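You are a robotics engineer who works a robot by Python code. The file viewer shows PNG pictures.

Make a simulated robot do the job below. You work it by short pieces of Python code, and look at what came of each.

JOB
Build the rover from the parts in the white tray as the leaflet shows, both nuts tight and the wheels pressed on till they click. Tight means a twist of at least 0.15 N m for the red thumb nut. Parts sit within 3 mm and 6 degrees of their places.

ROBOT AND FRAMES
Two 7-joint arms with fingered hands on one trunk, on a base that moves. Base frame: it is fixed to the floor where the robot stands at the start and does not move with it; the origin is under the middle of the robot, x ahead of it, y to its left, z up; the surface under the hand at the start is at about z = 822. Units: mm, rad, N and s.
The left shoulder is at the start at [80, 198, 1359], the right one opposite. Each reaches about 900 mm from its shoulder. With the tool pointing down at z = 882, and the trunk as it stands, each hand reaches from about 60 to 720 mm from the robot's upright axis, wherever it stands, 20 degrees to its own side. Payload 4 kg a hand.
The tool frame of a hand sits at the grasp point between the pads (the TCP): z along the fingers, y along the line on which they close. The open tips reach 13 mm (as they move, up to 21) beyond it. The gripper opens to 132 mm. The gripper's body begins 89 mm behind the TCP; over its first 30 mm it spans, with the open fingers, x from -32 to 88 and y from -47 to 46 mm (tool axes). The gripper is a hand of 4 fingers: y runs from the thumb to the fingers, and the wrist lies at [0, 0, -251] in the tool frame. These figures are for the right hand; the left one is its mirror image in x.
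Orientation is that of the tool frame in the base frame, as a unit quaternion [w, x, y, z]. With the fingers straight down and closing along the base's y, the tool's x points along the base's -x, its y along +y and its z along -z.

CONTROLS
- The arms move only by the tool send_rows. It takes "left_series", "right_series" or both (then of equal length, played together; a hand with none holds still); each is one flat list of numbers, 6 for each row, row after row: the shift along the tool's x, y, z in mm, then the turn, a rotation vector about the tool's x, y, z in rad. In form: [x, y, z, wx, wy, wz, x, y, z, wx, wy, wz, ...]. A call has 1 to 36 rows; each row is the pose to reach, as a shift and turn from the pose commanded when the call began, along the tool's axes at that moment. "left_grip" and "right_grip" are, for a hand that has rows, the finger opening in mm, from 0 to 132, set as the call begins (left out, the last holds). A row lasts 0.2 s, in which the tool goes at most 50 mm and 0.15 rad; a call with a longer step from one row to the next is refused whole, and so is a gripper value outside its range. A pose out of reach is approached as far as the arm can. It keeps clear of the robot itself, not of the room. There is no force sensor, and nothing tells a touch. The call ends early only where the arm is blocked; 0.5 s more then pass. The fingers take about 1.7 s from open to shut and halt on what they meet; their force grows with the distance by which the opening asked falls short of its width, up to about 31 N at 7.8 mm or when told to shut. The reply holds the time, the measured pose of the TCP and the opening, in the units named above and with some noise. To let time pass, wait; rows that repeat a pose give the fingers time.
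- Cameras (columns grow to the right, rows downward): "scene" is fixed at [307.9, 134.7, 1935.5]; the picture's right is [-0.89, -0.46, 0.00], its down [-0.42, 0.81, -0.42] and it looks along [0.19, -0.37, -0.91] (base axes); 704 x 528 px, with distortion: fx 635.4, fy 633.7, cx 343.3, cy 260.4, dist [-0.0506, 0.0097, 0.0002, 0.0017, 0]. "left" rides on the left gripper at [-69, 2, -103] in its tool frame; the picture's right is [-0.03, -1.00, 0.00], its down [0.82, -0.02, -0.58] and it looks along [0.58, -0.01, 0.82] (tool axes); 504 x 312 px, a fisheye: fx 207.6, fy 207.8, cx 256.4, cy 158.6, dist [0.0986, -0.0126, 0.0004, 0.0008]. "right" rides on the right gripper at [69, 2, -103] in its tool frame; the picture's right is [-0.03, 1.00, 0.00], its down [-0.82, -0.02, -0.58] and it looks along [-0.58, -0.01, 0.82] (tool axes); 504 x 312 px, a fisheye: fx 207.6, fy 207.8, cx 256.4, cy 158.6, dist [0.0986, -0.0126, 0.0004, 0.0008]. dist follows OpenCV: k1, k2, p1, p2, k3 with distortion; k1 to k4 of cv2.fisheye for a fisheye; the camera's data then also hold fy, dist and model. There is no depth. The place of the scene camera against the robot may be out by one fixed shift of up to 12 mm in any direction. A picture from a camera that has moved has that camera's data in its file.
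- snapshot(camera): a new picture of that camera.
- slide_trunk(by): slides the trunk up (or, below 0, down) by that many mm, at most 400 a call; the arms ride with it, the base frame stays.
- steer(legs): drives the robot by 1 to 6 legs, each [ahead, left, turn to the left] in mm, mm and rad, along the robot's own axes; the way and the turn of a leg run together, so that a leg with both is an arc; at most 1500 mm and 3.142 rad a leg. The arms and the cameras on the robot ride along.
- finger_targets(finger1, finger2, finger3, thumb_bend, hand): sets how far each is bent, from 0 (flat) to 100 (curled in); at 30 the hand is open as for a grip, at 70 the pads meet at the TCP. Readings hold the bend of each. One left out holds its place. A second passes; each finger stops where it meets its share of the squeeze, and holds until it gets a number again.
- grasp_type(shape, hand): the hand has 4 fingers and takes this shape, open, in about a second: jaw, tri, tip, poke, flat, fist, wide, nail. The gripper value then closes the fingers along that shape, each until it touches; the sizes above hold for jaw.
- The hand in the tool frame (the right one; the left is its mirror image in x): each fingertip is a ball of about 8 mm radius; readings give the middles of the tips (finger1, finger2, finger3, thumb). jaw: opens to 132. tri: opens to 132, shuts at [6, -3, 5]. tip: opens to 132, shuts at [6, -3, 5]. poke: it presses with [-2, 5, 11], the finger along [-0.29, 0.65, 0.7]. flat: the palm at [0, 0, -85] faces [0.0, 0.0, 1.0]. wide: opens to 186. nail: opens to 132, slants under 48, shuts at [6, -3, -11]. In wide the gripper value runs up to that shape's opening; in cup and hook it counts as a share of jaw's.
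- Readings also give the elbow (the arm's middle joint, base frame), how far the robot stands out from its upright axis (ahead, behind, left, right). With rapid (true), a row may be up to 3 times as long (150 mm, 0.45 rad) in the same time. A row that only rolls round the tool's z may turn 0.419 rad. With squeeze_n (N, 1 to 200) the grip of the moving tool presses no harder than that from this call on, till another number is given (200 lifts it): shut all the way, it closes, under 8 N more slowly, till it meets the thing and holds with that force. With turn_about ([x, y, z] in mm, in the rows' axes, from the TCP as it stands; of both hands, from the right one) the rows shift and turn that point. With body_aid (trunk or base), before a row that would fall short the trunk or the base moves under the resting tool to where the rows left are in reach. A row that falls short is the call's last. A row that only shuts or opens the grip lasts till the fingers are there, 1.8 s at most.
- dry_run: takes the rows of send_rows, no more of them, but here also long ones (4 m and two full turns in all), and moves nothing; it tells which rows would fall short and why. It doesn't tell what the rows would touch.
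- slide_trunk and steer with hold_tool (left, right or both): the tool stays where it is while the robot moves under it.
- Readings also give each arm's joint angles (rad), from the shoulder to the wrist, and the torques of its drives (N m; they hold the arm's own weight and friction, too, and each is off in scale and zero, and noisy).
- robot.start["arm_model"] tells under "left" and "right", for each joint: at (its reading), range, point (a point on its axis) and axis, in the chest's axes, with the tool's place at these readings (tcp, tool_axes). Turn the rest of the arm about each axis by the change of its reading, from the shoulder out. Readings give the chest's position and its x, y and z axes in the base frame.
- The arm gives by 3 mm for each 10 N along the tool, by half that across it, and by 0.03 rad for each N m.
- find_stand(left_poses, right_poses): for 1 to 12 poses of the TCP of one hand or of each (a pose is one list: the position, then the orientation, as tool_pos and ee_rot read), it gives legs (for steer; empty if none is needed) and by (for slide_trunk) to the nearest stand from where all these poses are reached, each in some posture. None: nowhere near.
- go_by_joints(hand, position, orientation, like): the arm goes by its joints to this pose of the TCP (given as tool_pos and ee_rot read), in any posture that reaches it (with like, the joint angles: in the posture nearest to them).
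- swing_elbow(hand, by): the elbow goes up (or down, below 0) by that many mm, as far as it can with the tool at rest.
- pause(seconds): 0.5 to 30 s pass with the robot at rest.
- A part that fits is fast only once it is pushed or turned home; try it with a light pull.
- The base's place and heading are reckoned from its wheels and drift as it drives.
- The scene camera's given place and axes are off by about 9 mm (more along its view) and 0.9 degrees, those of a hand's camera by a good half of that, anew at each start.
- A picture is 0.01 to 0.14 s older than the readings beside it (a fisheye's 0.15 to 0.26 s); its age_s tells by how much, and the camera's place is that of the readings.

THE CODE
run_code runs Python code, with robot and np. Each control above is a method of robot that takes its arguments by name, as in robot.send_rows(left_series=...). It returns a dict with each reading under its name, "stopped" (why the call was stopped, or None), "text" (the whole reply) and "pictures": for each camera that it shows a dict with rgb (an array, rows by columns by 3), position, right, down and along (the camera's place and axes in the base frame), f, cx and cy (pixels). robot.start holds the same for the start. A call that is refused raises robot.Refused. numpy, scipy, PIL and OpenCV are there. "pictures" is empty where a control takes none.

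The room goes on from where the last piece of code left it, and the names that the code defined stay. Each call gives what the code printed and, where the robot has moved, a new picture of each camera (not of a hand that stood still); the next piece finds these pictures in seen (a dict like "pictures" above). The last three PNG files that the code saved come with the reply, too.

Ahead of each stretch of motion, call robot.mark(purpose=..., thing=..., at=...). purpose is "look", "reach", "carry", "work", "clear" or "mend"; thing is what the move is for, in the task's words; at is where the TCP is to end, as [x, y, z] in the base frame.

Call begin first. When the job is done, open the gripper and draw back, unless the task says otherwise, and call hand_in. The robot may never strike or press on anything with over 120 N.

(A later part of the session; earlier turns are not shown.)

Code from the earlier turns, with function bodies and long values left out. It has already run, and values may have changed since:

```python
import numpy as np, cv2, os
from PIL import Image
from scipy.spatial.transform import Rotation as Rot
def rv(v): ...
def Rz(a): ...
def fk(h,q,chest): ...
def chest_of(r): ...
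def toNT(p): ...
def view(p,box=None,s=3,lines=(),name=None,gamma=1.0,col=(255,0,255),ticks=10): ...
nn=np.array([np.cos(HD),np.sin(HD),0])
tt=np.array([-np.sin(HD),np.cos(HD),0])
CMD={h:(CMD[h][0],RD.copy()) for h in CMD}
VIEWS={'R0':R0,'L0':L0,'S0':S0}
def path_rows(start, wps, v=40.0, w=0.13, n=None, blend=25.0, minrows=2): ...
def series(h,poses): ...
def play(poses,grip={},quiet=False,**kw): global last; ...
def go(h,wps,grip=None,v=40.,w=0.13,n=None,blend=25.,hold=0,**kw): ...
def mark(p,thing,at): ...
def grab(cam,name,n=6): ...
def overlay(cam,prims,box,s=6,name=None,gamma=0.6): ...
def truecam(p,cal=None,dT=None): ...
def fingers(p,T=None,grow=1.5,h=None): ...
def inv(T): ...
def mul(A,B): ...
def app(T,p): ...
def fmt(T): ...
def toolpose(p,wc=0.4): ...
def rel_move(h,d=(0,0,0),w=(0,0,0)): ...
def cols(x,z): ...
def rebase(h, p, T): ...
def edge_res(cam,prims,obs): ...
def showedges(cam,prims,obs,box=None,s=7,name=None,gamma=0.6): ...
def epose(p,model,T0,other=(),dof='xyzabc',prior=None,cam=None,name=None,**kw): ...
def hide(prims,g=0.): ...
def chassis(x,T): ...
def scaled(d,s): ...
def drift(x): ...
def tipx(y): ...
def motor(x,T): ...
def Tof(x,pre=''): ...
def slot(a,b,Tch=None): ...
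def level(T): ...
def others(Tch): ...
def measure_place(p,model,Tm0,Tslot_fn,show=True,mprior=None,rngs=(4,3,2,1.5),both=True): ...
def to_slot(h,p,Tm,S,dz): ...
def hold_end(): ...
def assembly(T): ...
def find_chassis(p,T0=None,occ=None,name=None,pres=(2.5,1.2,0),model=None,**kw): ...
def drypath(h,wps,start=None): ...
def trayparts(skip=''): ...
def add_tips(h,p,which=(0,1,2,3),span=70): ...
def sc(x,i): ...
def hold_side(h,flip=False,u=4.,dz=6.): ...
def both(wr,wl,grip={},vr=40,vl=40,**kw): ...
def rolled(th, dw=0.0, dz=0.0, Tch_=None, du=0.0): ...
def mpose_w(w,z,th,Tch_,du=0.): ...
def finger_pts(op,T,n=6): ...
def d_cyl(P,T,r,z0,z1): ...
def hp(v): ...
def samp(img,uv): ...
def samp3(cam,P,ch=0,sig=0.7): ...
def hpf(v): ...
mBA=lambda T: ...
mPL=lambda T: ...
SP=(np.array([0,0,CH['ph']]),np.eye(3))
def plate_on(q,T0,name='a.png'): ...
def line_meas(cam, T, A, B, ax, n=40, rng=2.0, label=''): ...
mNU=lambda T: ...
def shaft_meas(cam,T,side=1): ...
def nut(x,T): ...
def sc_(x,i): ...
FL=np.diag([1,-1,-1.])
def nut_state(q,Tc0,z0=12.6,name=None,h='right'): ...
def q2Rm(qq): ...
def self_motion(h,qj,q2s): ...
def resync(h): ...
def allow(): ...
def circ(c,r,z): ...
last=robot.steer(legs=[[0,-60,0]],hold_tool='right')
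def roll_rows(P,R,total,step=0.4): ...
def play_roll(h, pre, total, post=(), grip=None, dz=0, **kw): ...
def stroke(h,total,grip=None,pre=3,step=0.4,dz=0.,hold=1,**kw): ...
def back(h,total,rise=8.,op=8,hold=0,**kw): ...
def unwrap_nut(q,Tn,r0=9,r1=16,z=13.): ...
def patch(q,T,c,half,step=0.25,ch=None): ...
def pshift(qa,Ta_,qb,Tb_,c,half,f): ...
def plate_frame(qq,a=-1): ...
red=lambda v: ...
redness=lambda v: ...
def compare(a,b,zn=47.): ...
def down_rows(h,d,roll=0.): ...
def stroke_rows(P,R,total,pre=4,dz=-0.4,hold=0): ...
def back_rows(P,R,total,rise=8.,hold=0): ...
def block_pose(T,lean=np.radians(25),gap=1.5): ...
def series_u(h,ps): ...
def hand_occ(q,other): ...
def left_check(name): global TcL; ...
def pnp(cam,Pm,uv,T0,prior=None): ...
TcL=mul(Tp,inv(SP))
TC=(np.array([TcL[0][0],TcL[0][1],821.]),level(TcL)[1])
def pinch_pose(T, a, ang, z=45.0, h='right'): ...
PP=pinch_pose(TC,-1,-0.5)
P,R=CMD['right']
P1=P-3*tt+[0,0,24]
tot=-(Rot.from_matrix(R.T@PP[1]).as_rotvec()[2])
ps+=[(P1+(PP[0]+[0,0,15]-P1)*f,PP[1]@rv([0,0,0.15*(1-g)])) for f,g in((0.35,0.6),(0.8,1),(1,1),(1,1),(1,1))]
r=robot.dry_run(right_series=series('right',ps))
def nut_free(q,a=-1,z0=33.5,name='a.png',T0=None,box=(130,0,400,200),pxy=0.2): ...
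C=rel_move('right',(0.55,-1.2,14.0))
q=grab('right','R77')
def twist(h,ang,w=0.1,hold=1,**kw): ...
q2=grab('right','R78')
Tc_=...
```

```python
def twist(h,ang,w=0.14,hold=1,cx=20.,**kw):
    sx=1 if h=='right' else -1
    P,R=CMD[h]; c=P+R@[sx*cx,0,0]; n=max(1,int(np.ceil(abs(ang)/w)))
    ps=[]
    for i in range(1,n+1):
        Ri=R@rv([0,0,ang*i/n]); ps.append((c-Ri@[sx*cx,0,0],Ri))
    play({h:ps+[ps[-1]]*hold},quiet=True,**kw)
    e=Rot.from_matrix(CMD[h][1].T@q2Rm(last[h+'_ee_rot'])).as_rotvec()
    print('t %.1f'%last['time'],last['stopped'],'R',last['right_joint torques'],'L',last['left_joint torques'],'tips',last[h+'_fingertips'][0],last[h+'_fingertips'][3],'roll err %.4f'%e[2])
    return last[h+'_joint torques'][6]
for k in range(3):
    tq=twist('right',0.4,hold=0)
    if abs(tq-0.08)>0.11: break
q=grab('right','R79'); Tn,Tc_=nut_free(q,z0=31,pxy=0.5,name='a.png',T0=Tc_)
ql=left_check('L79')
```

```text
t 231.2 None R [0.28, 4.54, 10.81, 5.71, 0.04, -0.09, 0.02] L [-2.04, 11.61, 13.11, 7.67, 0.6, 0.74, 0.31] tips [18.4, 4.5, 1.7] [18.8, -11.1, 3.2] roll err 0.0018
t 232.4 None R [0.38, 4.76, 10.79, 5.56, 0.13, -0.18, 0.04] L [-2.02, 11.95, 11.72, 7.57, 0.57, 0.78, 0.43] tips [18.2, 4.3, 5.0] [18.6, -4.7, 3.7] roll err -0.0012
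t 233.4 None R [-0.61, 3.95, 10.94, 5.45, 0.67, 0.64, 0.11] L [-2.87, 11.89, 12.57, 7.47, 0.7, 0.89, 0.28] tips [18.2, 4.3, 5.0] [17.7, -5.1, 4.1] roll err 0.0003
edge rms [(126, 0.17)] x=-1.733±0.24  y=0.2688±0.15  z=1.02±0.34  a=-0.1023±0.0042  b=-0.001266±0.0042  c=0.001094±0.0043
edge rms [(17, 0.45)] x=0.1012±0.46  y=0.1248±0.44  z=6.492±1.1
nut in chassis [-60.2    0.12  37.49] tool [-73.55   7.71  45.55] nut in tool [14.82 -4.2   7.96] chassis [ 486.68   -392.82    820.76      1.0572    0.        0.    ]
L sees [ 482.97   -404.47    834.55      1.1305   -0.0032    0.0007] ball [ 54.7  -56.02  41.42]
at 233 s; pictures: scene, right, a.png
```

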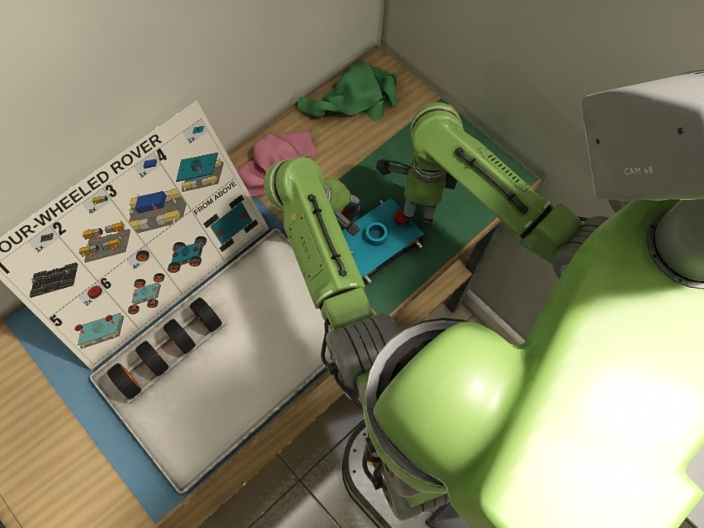

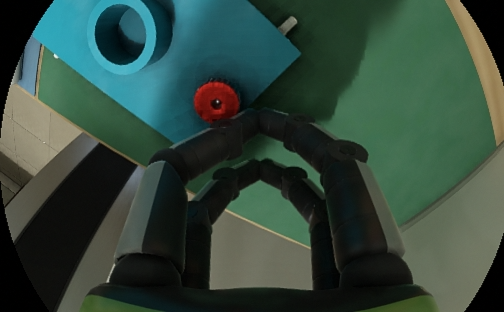

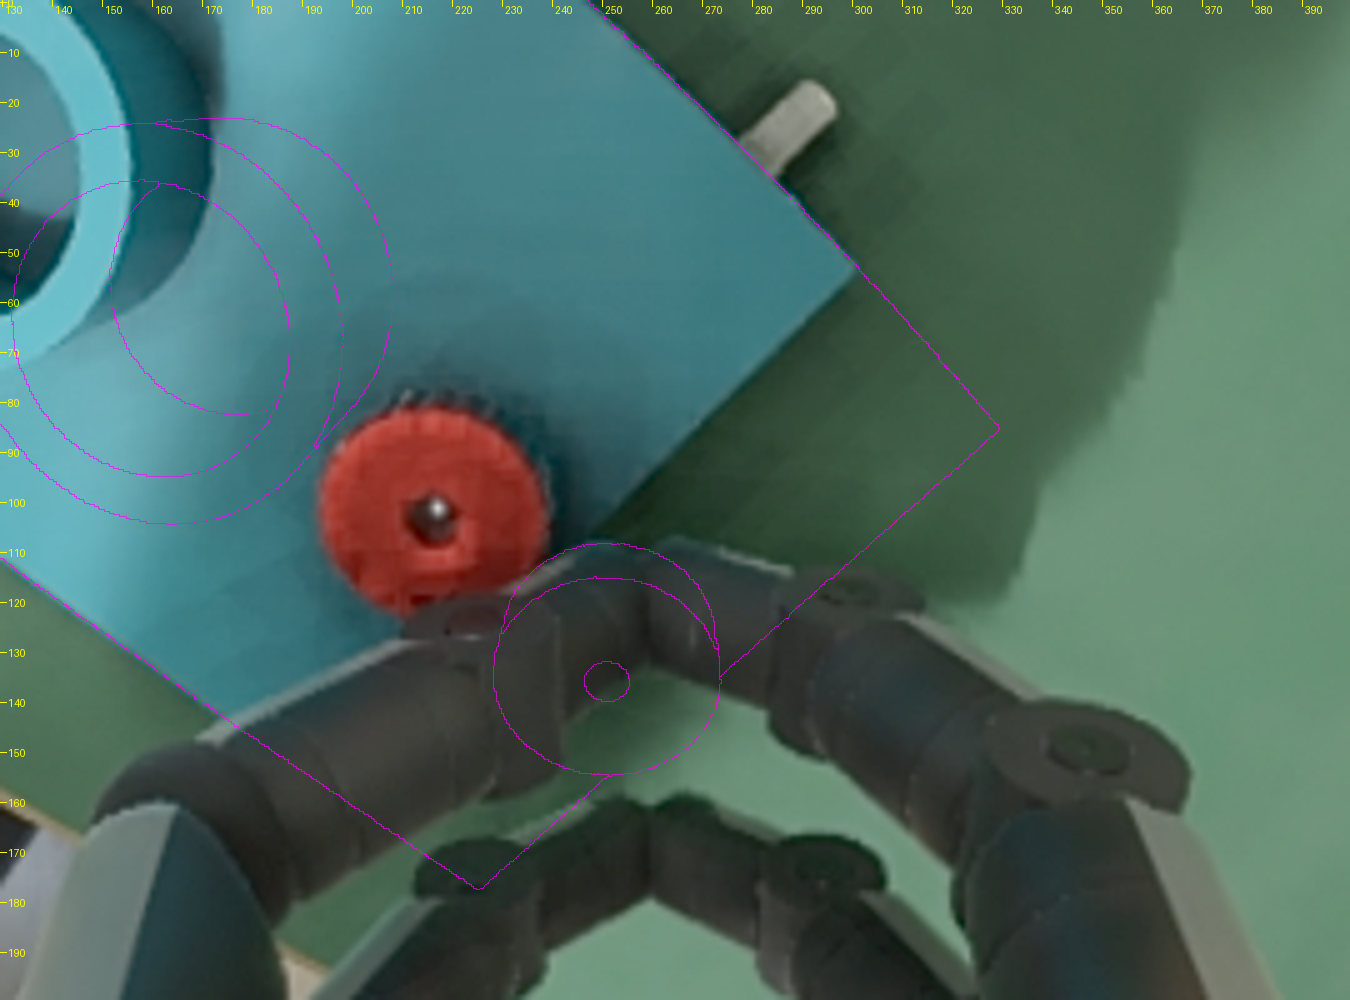

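```python
q=VIEWS['R79']; cam=truecam(q)
T0=pnp(cam,[(-77.8,-50.1,4),(-60.3,0,17.3),(0,0,26.8),(-62.3,-62.8,-11.8)],[(301,53),(216,102),(123,33),(294,18)],mul(TC,SP),prior=3)
Tn,Tc_=nut_free(q,z0=31,pxy=0.5,name='a.png',T0=mul(level(T0),inv(SP)),box=(20,0,330,180))
TC=(np.array([Tc_[0][0],Tc_[0][1],821.]),Tc_[1]); print(toNT(TC[0]),fmt(TC))
TcL=TC; ql=left_check('L79')
view(ql,(60,0,460,240),3.8,name='b.png',gamma=0.6)
s=grab('scene','S79'); view(s,(305,160,465,300),9,name='c.png',gamma=0.7)
```

```text
pnp rms 0.79
edge rms [(295, 0.19)] x=-0.04772±0.065  y=0.5054±0.094  z=3.048±0.14  a=0.009893±0.002  b=0.006067±0.0018  c=-0.005533±0.0029
edge rms [(52, 0.59)] x=-0.3847±0.15  y=0.2504±0.32  z=2.873±0.99
nut in chassis [-60.68   0.25  33.87] tool [-99.68   7.52  45.6 ] nut in tool [ 32.72 -22.54  11.48] chassis [ 499.72   -370.22    820.7       1.0528    0.        0.    ]
[ 593.67360715 -185.28505399  821.        ] [ 499.72   -370.22    821.        1.0528    0.        0.    ]
L sees [ 499.28   -368.96    846.88      1.0545    0.0076    0.0013] ball [ 19.87 -55.05  29.1 ]
at 233 s; pictures: a.png, b.png, c.png
```

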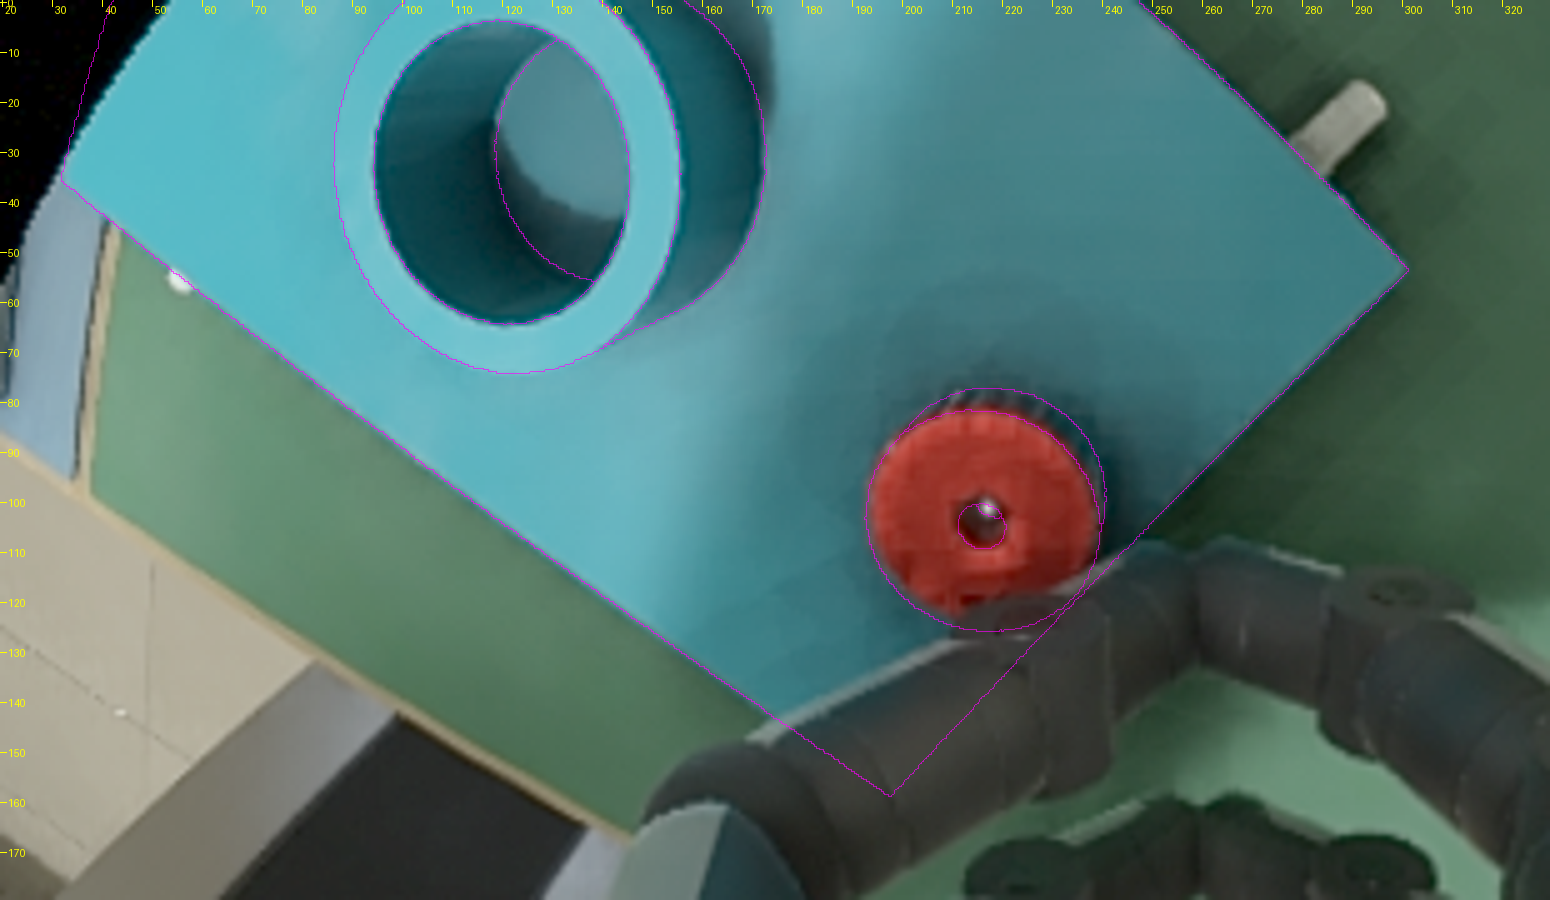

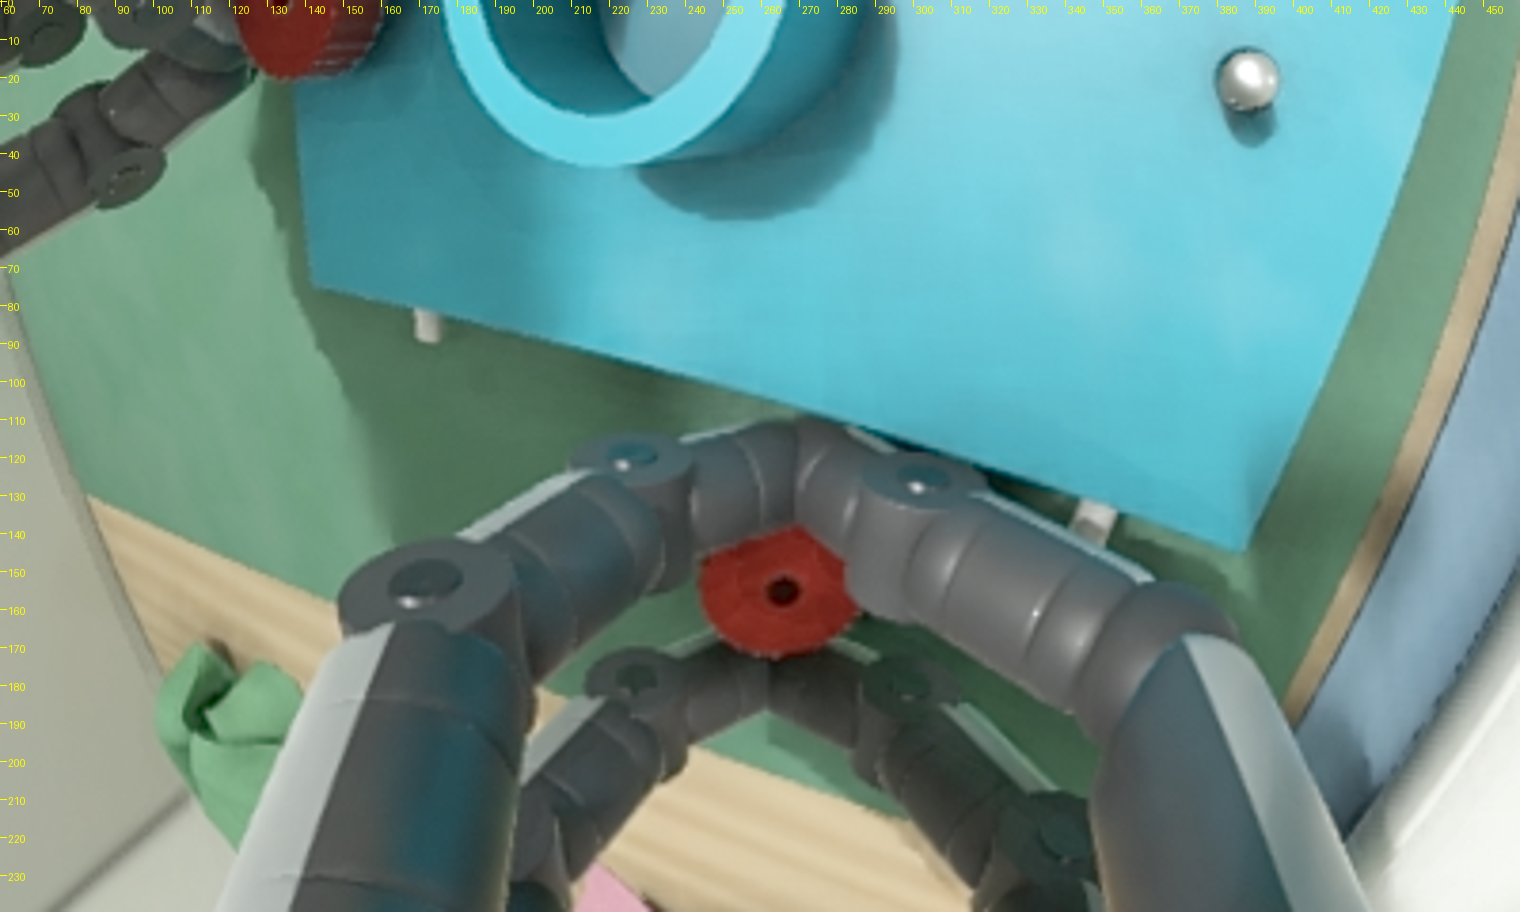

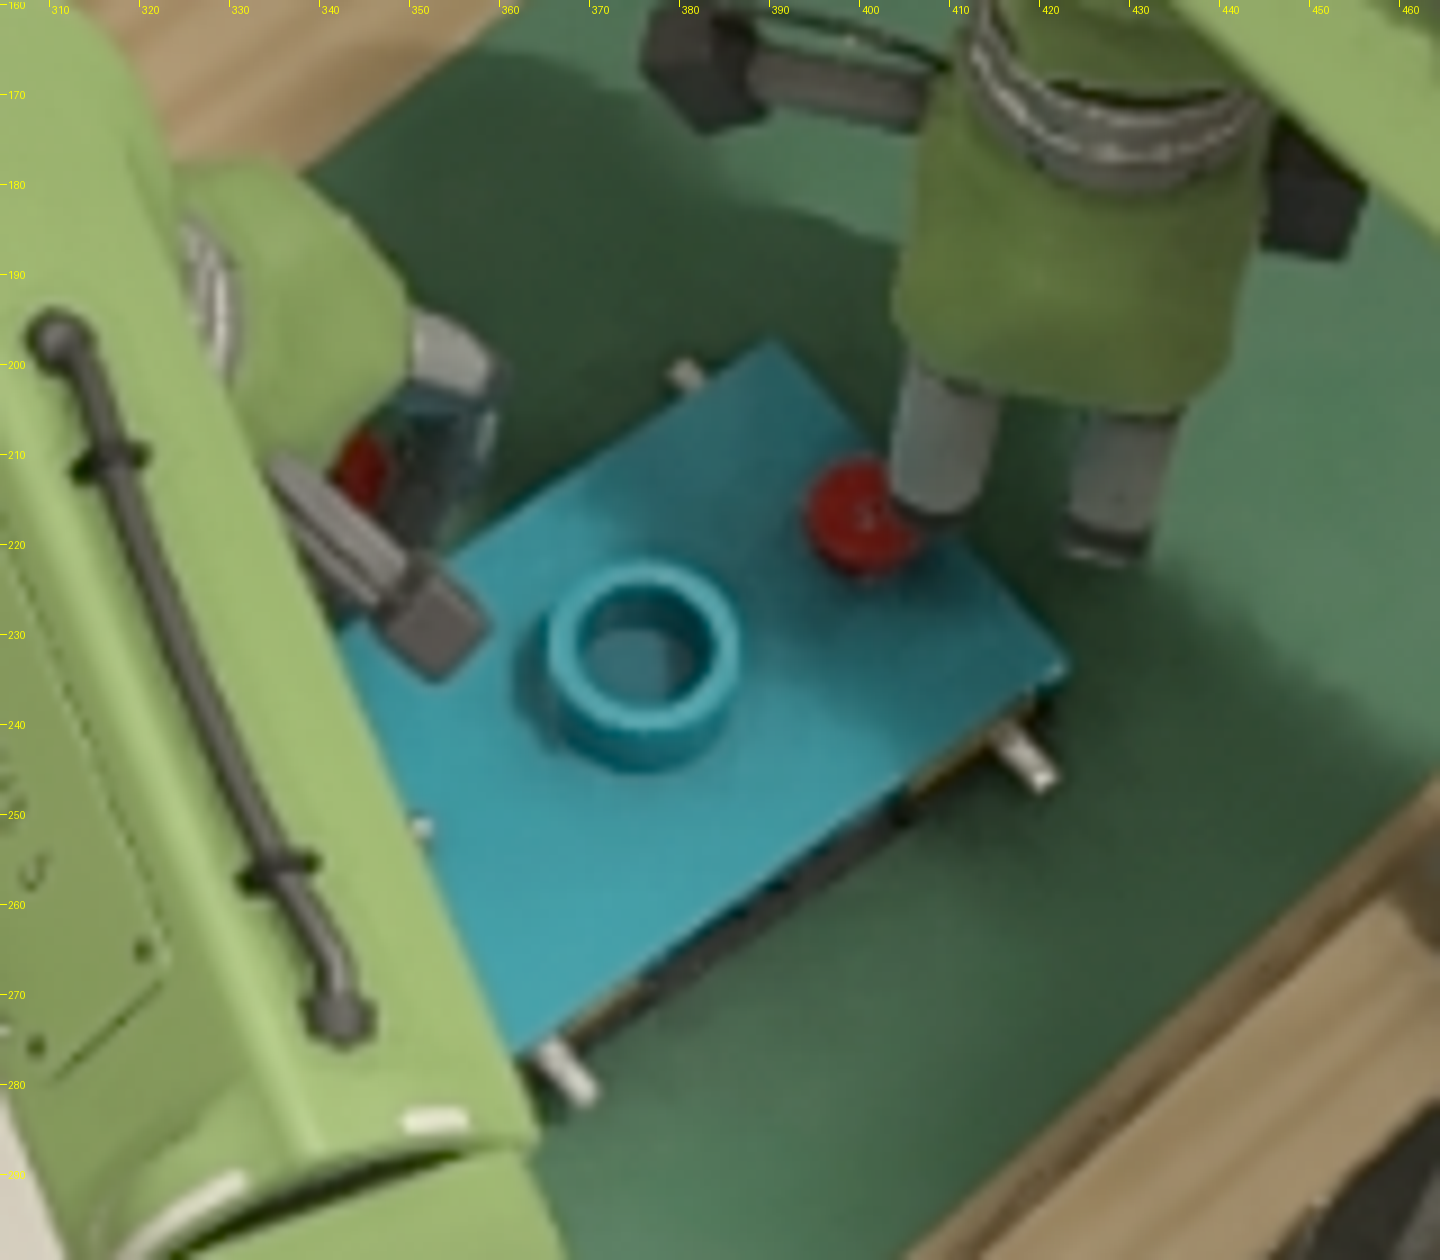

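```python
def press_pose(T,h,lean=np.radians(35),u=56.,dz=0.):
    a=-1 if h=='right' else 1; out=a*T[1][:,0]; Z=np.array([0,0,1.])
    z=-out*np.sin(lean)-Z*np.cos(lean); camd=out*np.cos(lean)-Z*np.sin(lean); sx=1 if h=='right' else -1
    R=cols(sx*camd,z); c=app(T,np.array([a*u,0,30.8+7+dz])); return (c-R@[sx*18,0,5],R)
def jac(h,r):
    qj=np.array(r[h+'_joint angles']); P,R,pts,axs=fk(h,qj,chest_of(r)); return np.r_[np.cross(axs,P-pts).T/1000,axs.T]
def wrench(h,r,r0,at=(0,0,0)):
    # force the hand puts on the world (N, table axes) from the change of drive torques; pure force at tool point 'at'
    J=jac(h,r); R=q2Rm(r[h+'_ee_rot']); d=R@np.array(at,float)/1000
    Jp=J[:3]+np.cross(J[3:].T,d).T
    dt=np.array(r[h+'_joint torques'])-np.array(r0[h+'_joint torques']); w=1/np.array([.3,.35,.35,.3,.13,.13,.05])
    F=np.linalg.lstsq(Jp.T*w[:,None],dt*w,rcond=None)[0]; return np.round([F@nn,F@tt,F[2]],1)
PR_=press_pose(TC,'right',dz=9); print(toNT(PR_[0]))
P,R=CMD['right']; u_=TC[1][:,0]; v_=TC[1][:,1]
P1=P-4*u_+[0,0,27]
Rend=cols(-u_,[0,0,-1]); tot=(-Rot.from_matrix(R.T@Rend).as_rotvec()[2])%(2*np.pi); print(tot)
a1=[(P-3*u_+[0,0,2],R),(P-4*u_+[0,0,12],R@rv([0,0,-0.05])),(P1,R@rv([0,0,-0.18]))]
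a2=[(P1,R@rv([0,0,-0.18-x])) for x in roll_rows(0,0,tot-0.18-0.12)]
a2+=path_rows(a2[-1],[(PR_[0]+[0,0,10]-6*u_,Rend@rv([0,0.0,0])@rv(Rot.from_matrix(Rend.T@PR_[1]).as_rotvec()*0.7)),PR_],w=0.13); a2+=[a2[-1]]*2
Pl,Rl=CMD['left']
RL0=cols(-v_,[0,0,-1]); HL_=(app(TC,np.array([60,0,40+12.6+7.])),RL0)
b1=[(Pl-3*v_+[0,0,1],Rl),(Pl-5*v_+[0,0,9],Rl),(Pl-5*v_+[0,0,22],Rl)]
b2=path_rows(b1[-1],[(Pl-3*v_+15*u_+[0,0,45],Rl),(HL_[0]+[0,0,16],RL0),HL_],n=13); b2+=[b2[-1]]*(len(a2)-len(b2))
print(len(a2),len(b2))
sr=np.array(series('right',a1+a2)).reshape(-1,6)
def unwrap_rv(sr):
    sr=sr.copy()
    for i in range(1,len(sr)):
        w=sr[i,3:]; n=np.linalg.norm(w)
        if n>1e-6:
            alt=w/n*(n-2*np.pi)
            if np.linalg.norm(alt-sr[i-1,3:])<np.linalg.norm(w-sr[i-1,3:]): sr[i,3:]=alt
    return [float(x) for x in sr.ravel()]
def dry2(poses):
    r=robot.dry_run(**{h+'_series':unwrap_rv(np.array(series(h,ps)).reshape(-1,6)) for h,ps in poses.items()}); print(r['text'].split('\n')[0][:500]); return r
dry2({'right':a1+a2,'left':b1+b2});
```

```text
[ 585.64776243 -228.6721232   882.22013608]
3.9292546582850036
20 20
every row is in reach
at 233 s; pictures: scene
```

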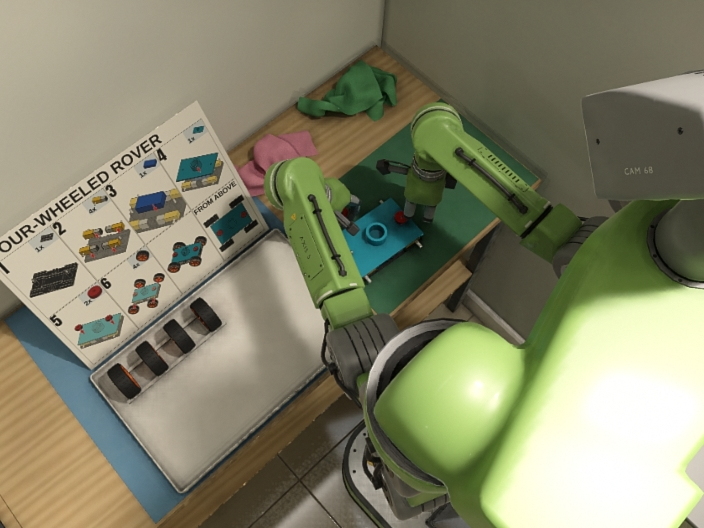

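```python
mark('carry','second red thumb nut',HL_[0])
play({'right':a1,'left':b1},quiet=True)
play({'right':a2,'left':b2},{'right':44})
FREE=dict(last); print(allow(),last['right_joint torques'],last['right_fingertips'])
q=grab('right','R80'); ql=grab('left','L80'); Tt=toolpose(ql)
Tl=epose(ql,mNU,mul(Tt,(np.array([0,0.,12.6]),FL)),fingers(ql,grow=0.),dof='yz',rngs=(5,4,3,2,1.5),verbose=False); print('left nut in tool',mul(inv(Tt),Tl)[0],last['left_fingertips'])
Tp=epose(ql,mPL,mul(TC,SP),fingers(ql)+hand_occ(ql,'right')+hide(mNU(Tl),1)+hide(mNU(mul(TC,(np.array([-60.3,0,31.]),np.eye(3)))),2),prior=dict(b=0.005,c=0.005),rngs=(6,4,3,2,1.5),name='a.png'); TcL=mul(level(Tp),inv(SP)); print(fmt(TcL))
print('nut in chassis',mul(inv(TcL),Tl)[0]); shaft_meas(truecam(ql),TcL)
overlay(truecam(q),mPL(mul(TC,SP))+mNU(mul(TC,(np.array([-60.3,0,31.]),np.eye(3))))+fingers(q,grow=0),(120,20,400,220),5,name='b.png')
```

```text
right NT [ 585.2 -228.1  882.2] err [-0.5  0.5 -0. ] rot [-0.003  0.001 -0.001] open 44.9 q [ 0.24 -0.5   0.81  1.52  1.46 -2.29 -2.22]
left NT [ 603.1 -126.5  880.8] err [-1.4 -0.2  0.2] rot [-0.002  0.001  0.004] open 0.0 q [-0.58 -0.36  1.39  0.67  0.72 -2.1  -0.44]
t 238.6 stopped None chest z 1343.3
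[('left', [2.793, -3.491]), ('right', [2.618, -0.873])] [-0.11, 4.28, 9.4, 5.86, 0.56, 0.32, 0.12] [[18.4, 30.8, 4.8], [-18.4, 29.7, 4.2], [-17.9, -30.0, 4.6], [19.1, -29.8, 5.3]]
left nut in tool [ 0.         -0.6577999  13.45670961] [[-18.0, 0.4, 3.3], [17.9, 2.8, 4.5], [17.6, -2.6, 3.1], [-18.8, -4.7, 5.4]]
edge rms [(51, 0.26)] x=0.6079±0.29  y=1.034±0.34  z=-3.723±0.86  a=0.08147±0.011  b=0.0004717±0.005  c=-0.0003135±0.005
[ 499.12   -369.18    817.28      1.1342    0.        0.    ]
nut in chassis [59.64963983 -4.3280345  50.23783998]
tip1 offset -0.46 slope -0.1517 rms 0.03 n 6
A1 offset -0.69 slope 0.1337 rms 0.13 n 10
B1 offset -0.42 slope 0.0040 rms 0.09 n 10
tip-1 offset 0.99 slope 0.0523 rms 0.02 n 8
A-1 offset 0.96 slope 0.0198 rms 0.59 n 7
B-1 offset -1.19 slope 0.0215 rms 0.19 n 7
at 239 s; pictures: scene, right, left, a.png, b.png
```

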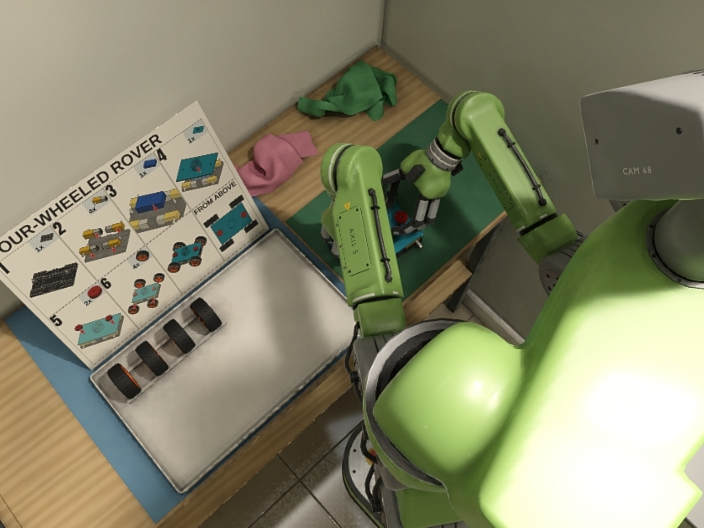

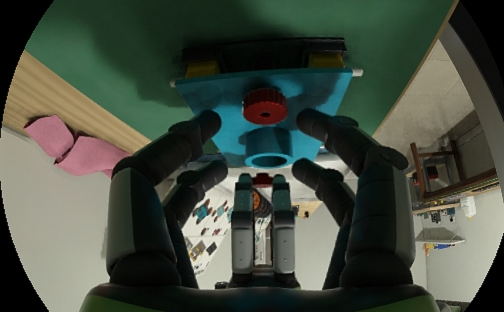

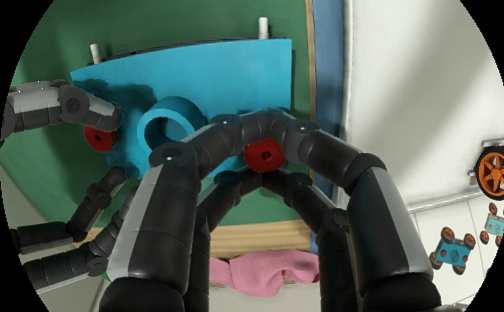

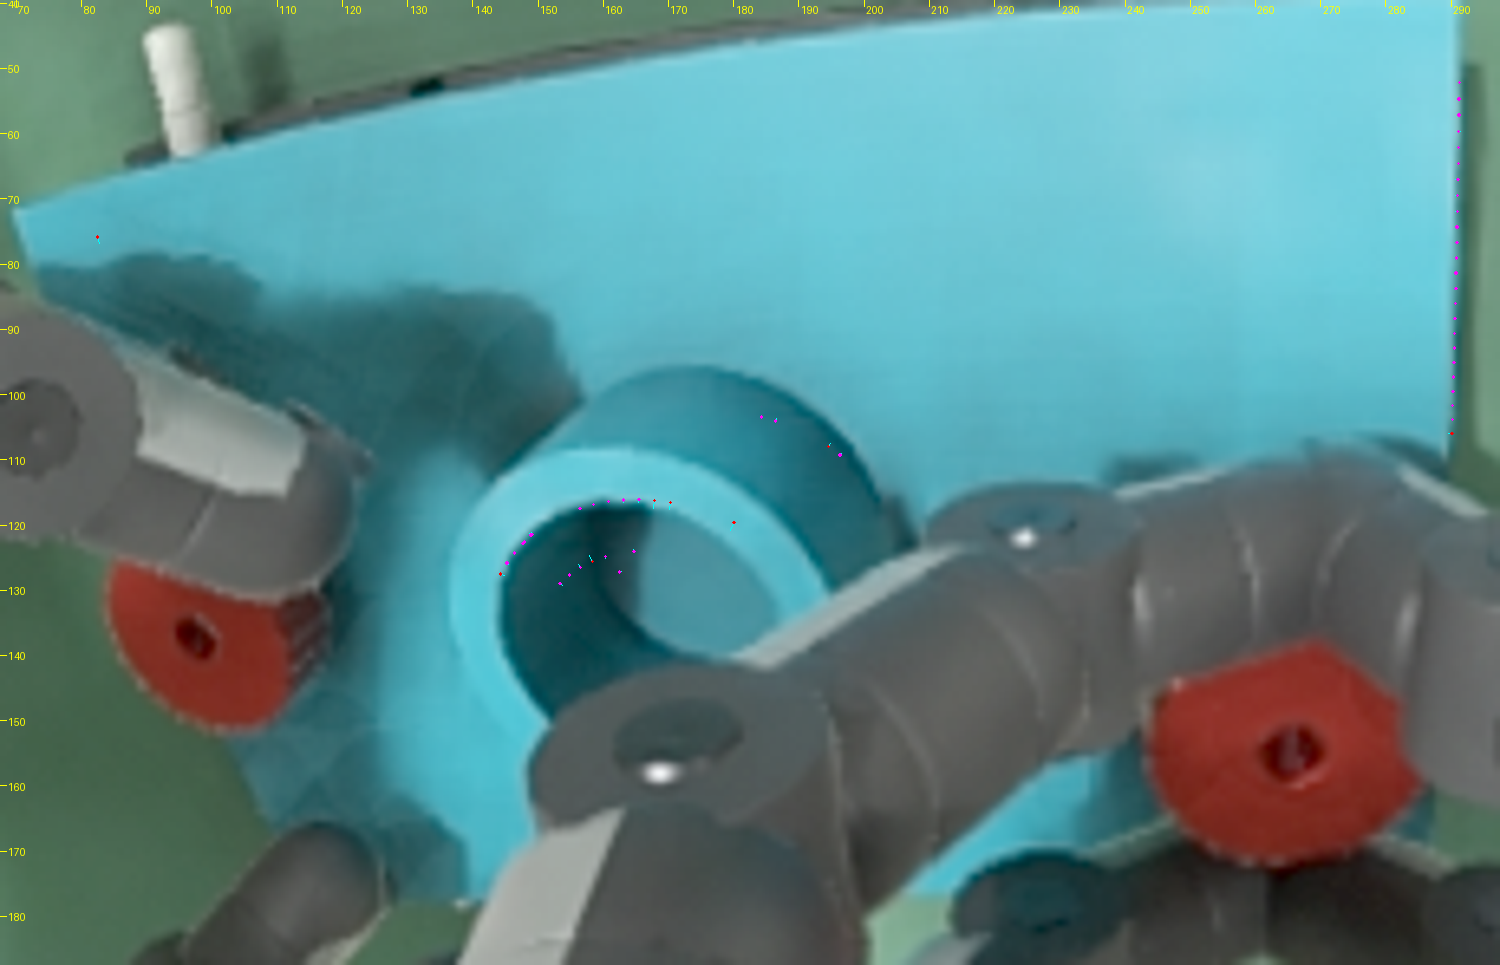

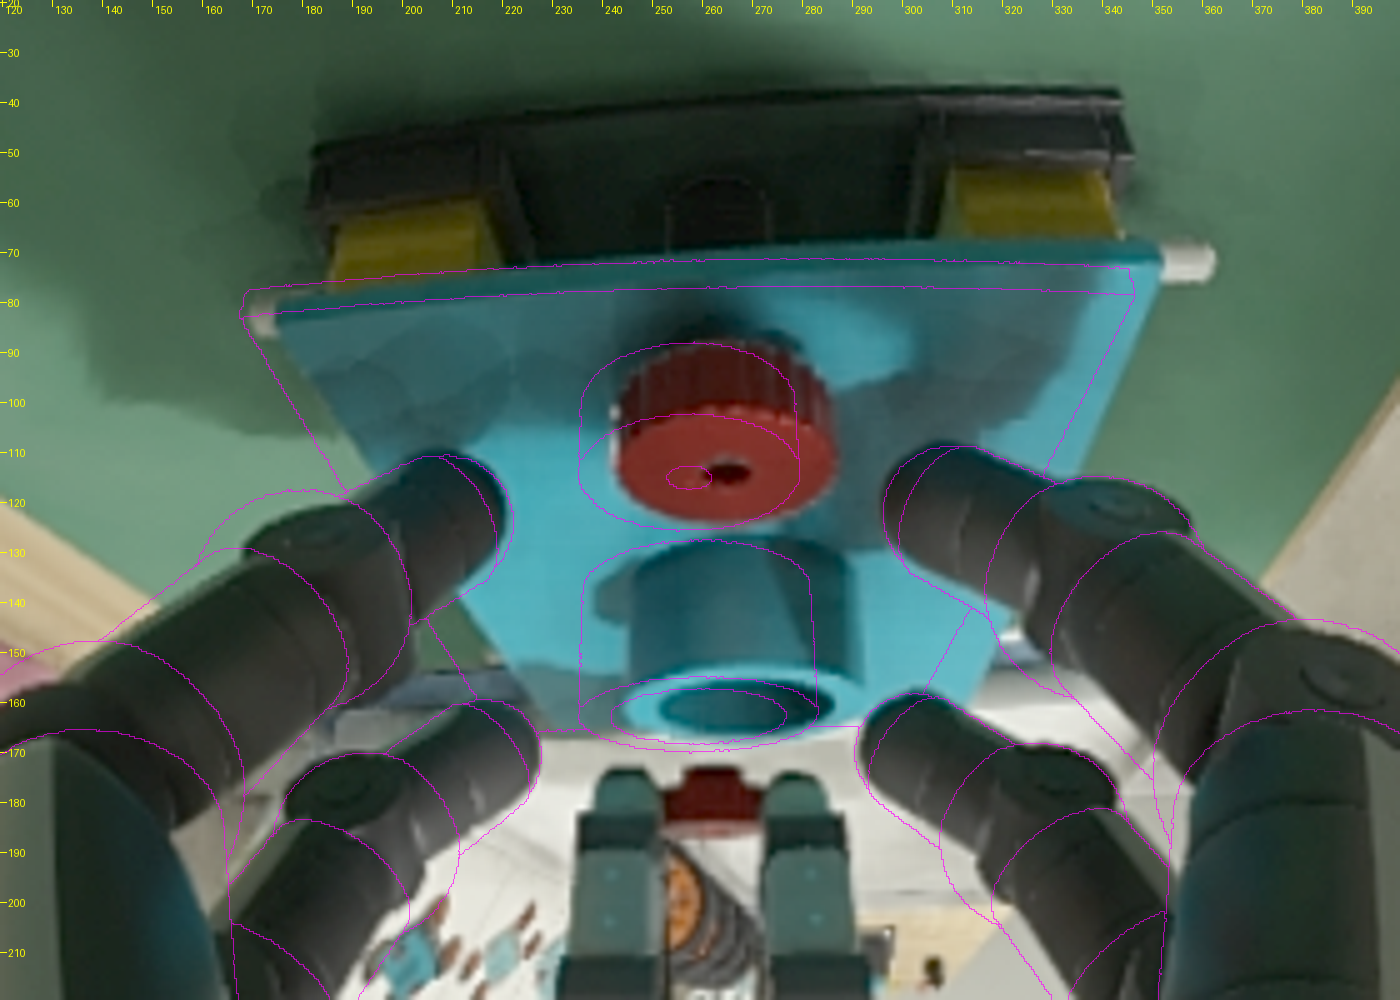

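```python
ql=VIEWS['L80']; q=VIEWS['R80']
T0=pnp(truecam(ql),[(-77.8,50.1,4),(77.8,50.1,4),(-60.3,0,17.3),(-62.3,62.8,-11.8),(62.3,62.8,-11.8)],[(69.5,72),(291.5,39.5),(97.5,137),(93,44),(263,18)],mul(TC,SP),prior=3)
NR=(np.array([-60.3,0,31.]),np.eye(3))
def fit_plate(qq,T0,extra=(),name=None,nuts=(-1,)):
    oh='left' if qq['cam']=='right' else 'right'
    occ=fingers(qq)+hand_occ(qq,oh)+list(extra)
    for a in nuts: occ+=hide(mNU(mul(T0,(np.array([a*60.3,0,31.]),np.eye(3)))),2)
    Tp=epose(qq,mPL,mul(T0,SP),occ,prior=dict(b=0.005,c=0.005),rngs=(5,4,3,2,1.5),name=name); T=mul(level(Tp),inv(SP)); print(qq['cam'],'sees',fmt(T),toNT(T[0]).round(1)); return T
TcL=fit_plate(ql,mul(level(T0),inv(SP)),hide(mNU(Tl),1),name='a.png')
print('nut in chassis',mul(inv(TcL),Tl)[0]); shaft_meas(truecam(ql),TcL)
TcR=fit_plate(q,TcL,name='b.png')
cam=truecam(q); Tnl=epose(q,mNU,Tl,hand_occ(q,'left')*0,dof='xyz',prior=dict(x=3,y=3,z=3),rngs=(3,2,1.5)); print('left nut by the right camera',mul(inv(TcR),Tnl)[0])
overlay(cam,mNU(Tnl)+mPL(mul(TcR,SP)),(230,150,295,200),20,name='c.png')
```

```text
pnp rms 0.58
edge rms [(200, 0.34)] x=0.3635±0.1  y=-0.02144±0.067  z=-0.4871±0.25  a=0.00802±0.0014  b=-0.003496±0.0037  c=0.0007449±0.0035
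left sees [ 493.44   -367.06    820.05      1.1334    0.        0.    ] [ 586.7 -184.4  820.1]
nut in chassis [ 60.13845663 -10.3232715   47.46384682]
tip1 offset 0.20 slope -0.0298 rms 0.04 n 10
A1 offset 0.10 slope -0.0238 rms 0.02 n 10
B1 offset -0.19 slope -0.0340 rms 0.07 n 10
Traceback (most recent call last):
  File "code145", line 10, in <module>
    print('nut in chassis',mul(inv(TcL),Tl)[0]); shaft_meas(truecam(ql),TcL)
                                                 ~~~~~~~~~~^^^^^^^^^^^^^^^^^
  File "code103", line 6, in shaft_meas
    out.append([line_meas(cam,T,(a*62.3-1.5,side*62.8,15),(a*62.3+1.5,side*62.8,15),1,n=10,label='tip%d'%a)[1],
                ~~~~~~~~~^^^^^^^^^^^^^^^^^^^^^^^^^^^^^^^^^^^^^^^^^^^^^^^^^^^^^^^^^^^^^^^^^^^^^^^^^^^^^^^^^^
  File "code99", line 10, in line_meas
    c=np.polyfit(L[m],d[m],1); r=d-np.polyval(c,L); m=ok&(np.abs(r)<max(2.5*np.std(r[m]),0.1))
TypeError: expected non-empty vector for x
at 239 s; pictures: a.png
```

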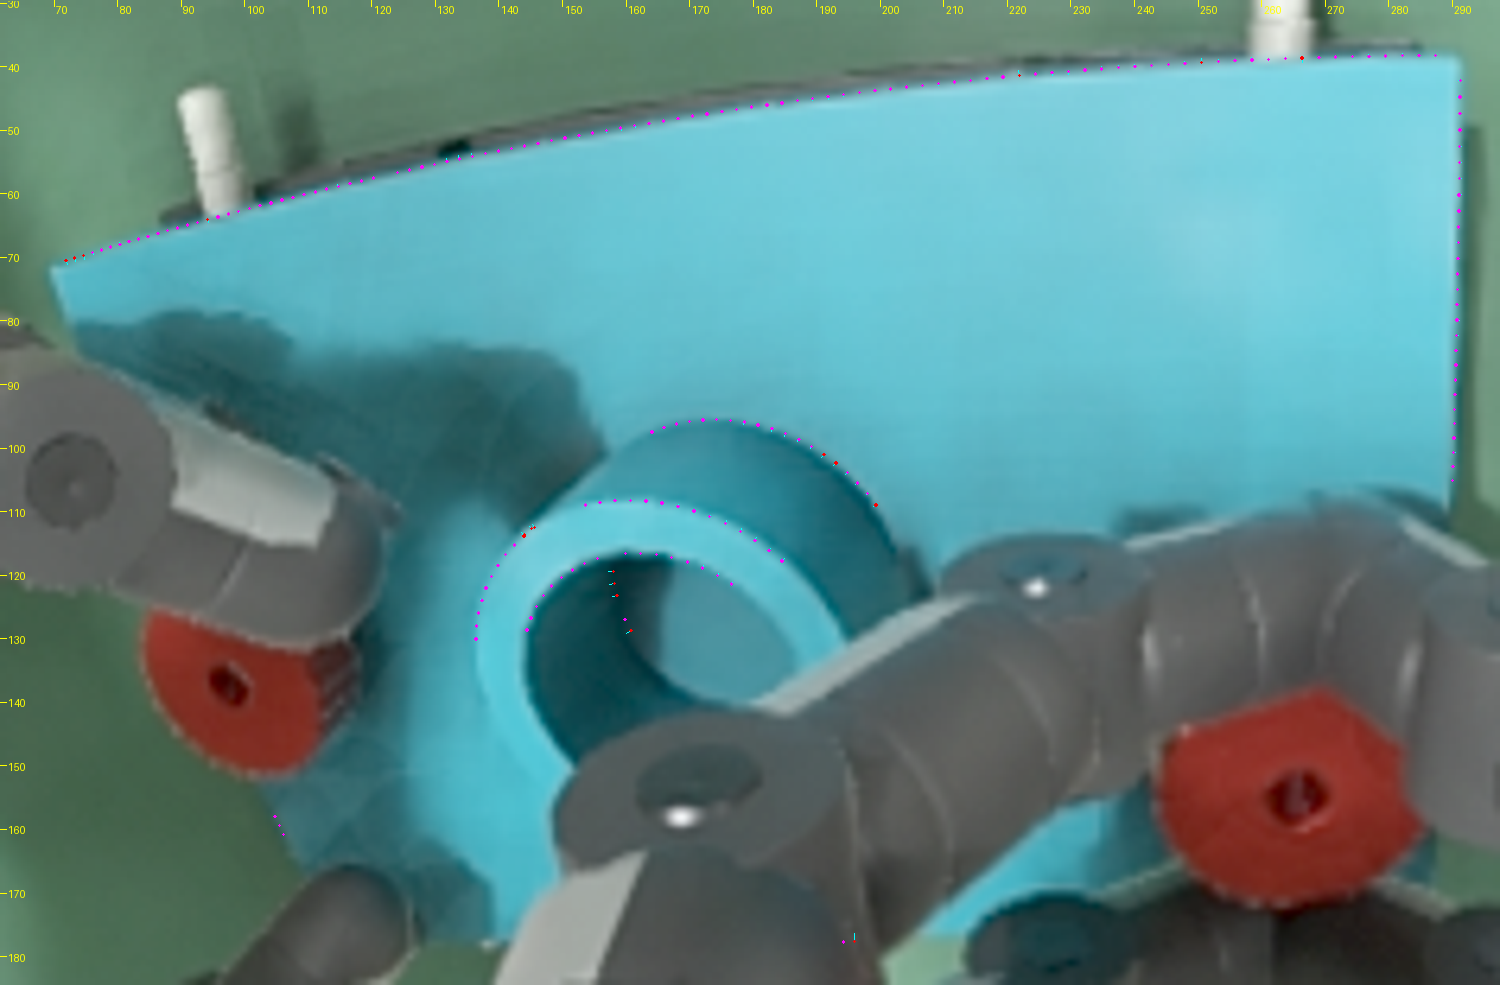

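```python
TcR=fit_plate(q,TcL,name='b.png')
cam=truecam(q); Tnl=epose(q,mNU,Tl,[],dof='xyz',prior=dict(x=2,y=2,z=2),rngs=(3,2,1.5)); print('left nut by the right camera',mul(inv(TcR),Tnl)[0])
Tr_=epose(q,mNU,mul(TcR,NR),fingers(q,grow=0),dof='xyz',prior=dict(x=0.4,y=0.4),rngs=(3,2,1.5)); print('right nut',mul(inv(TcR),Tr_)[0])
overlay(cam,mNU(Tnl)+mPL(mul(TcR,SP)),(230,150,295,200),20,name='c.png')
overlay(cam,mNU(Tr_)+assembly(TcR)+mPL(mul(TcR,SP)),(170,30,370,130),7,name='a.png',gamma=0.45)
```

```text
edge rms [(321, 0.37)] x=-0.319±0.22  y=1.039±0.11  z=-0.1107±0.13  a=-0.01111±0.0025  b=-0.002754±0.0026  c=0.001385±0.0024
right sees [ 492.36   -366.91    819.94      1.1223    0.        0.    ] [ 585.6 -184.6  819.9]
edge rms [(29, 0.67)] x=-0.3281±1.2  y=0.5091±1.9  z=0.6646±0.49
left nut by the right camera [ 61.10921446 -10.39497705  48.23894766]
edge rms [(71, 0.61)] x=0.3701±0.37  y=0.3965±0.16  z=0.4546±0.27
right nut [-59.92987575   0.39647642  31.45459823]
at 239 s; pictures: b.png, c.png, a.png
```

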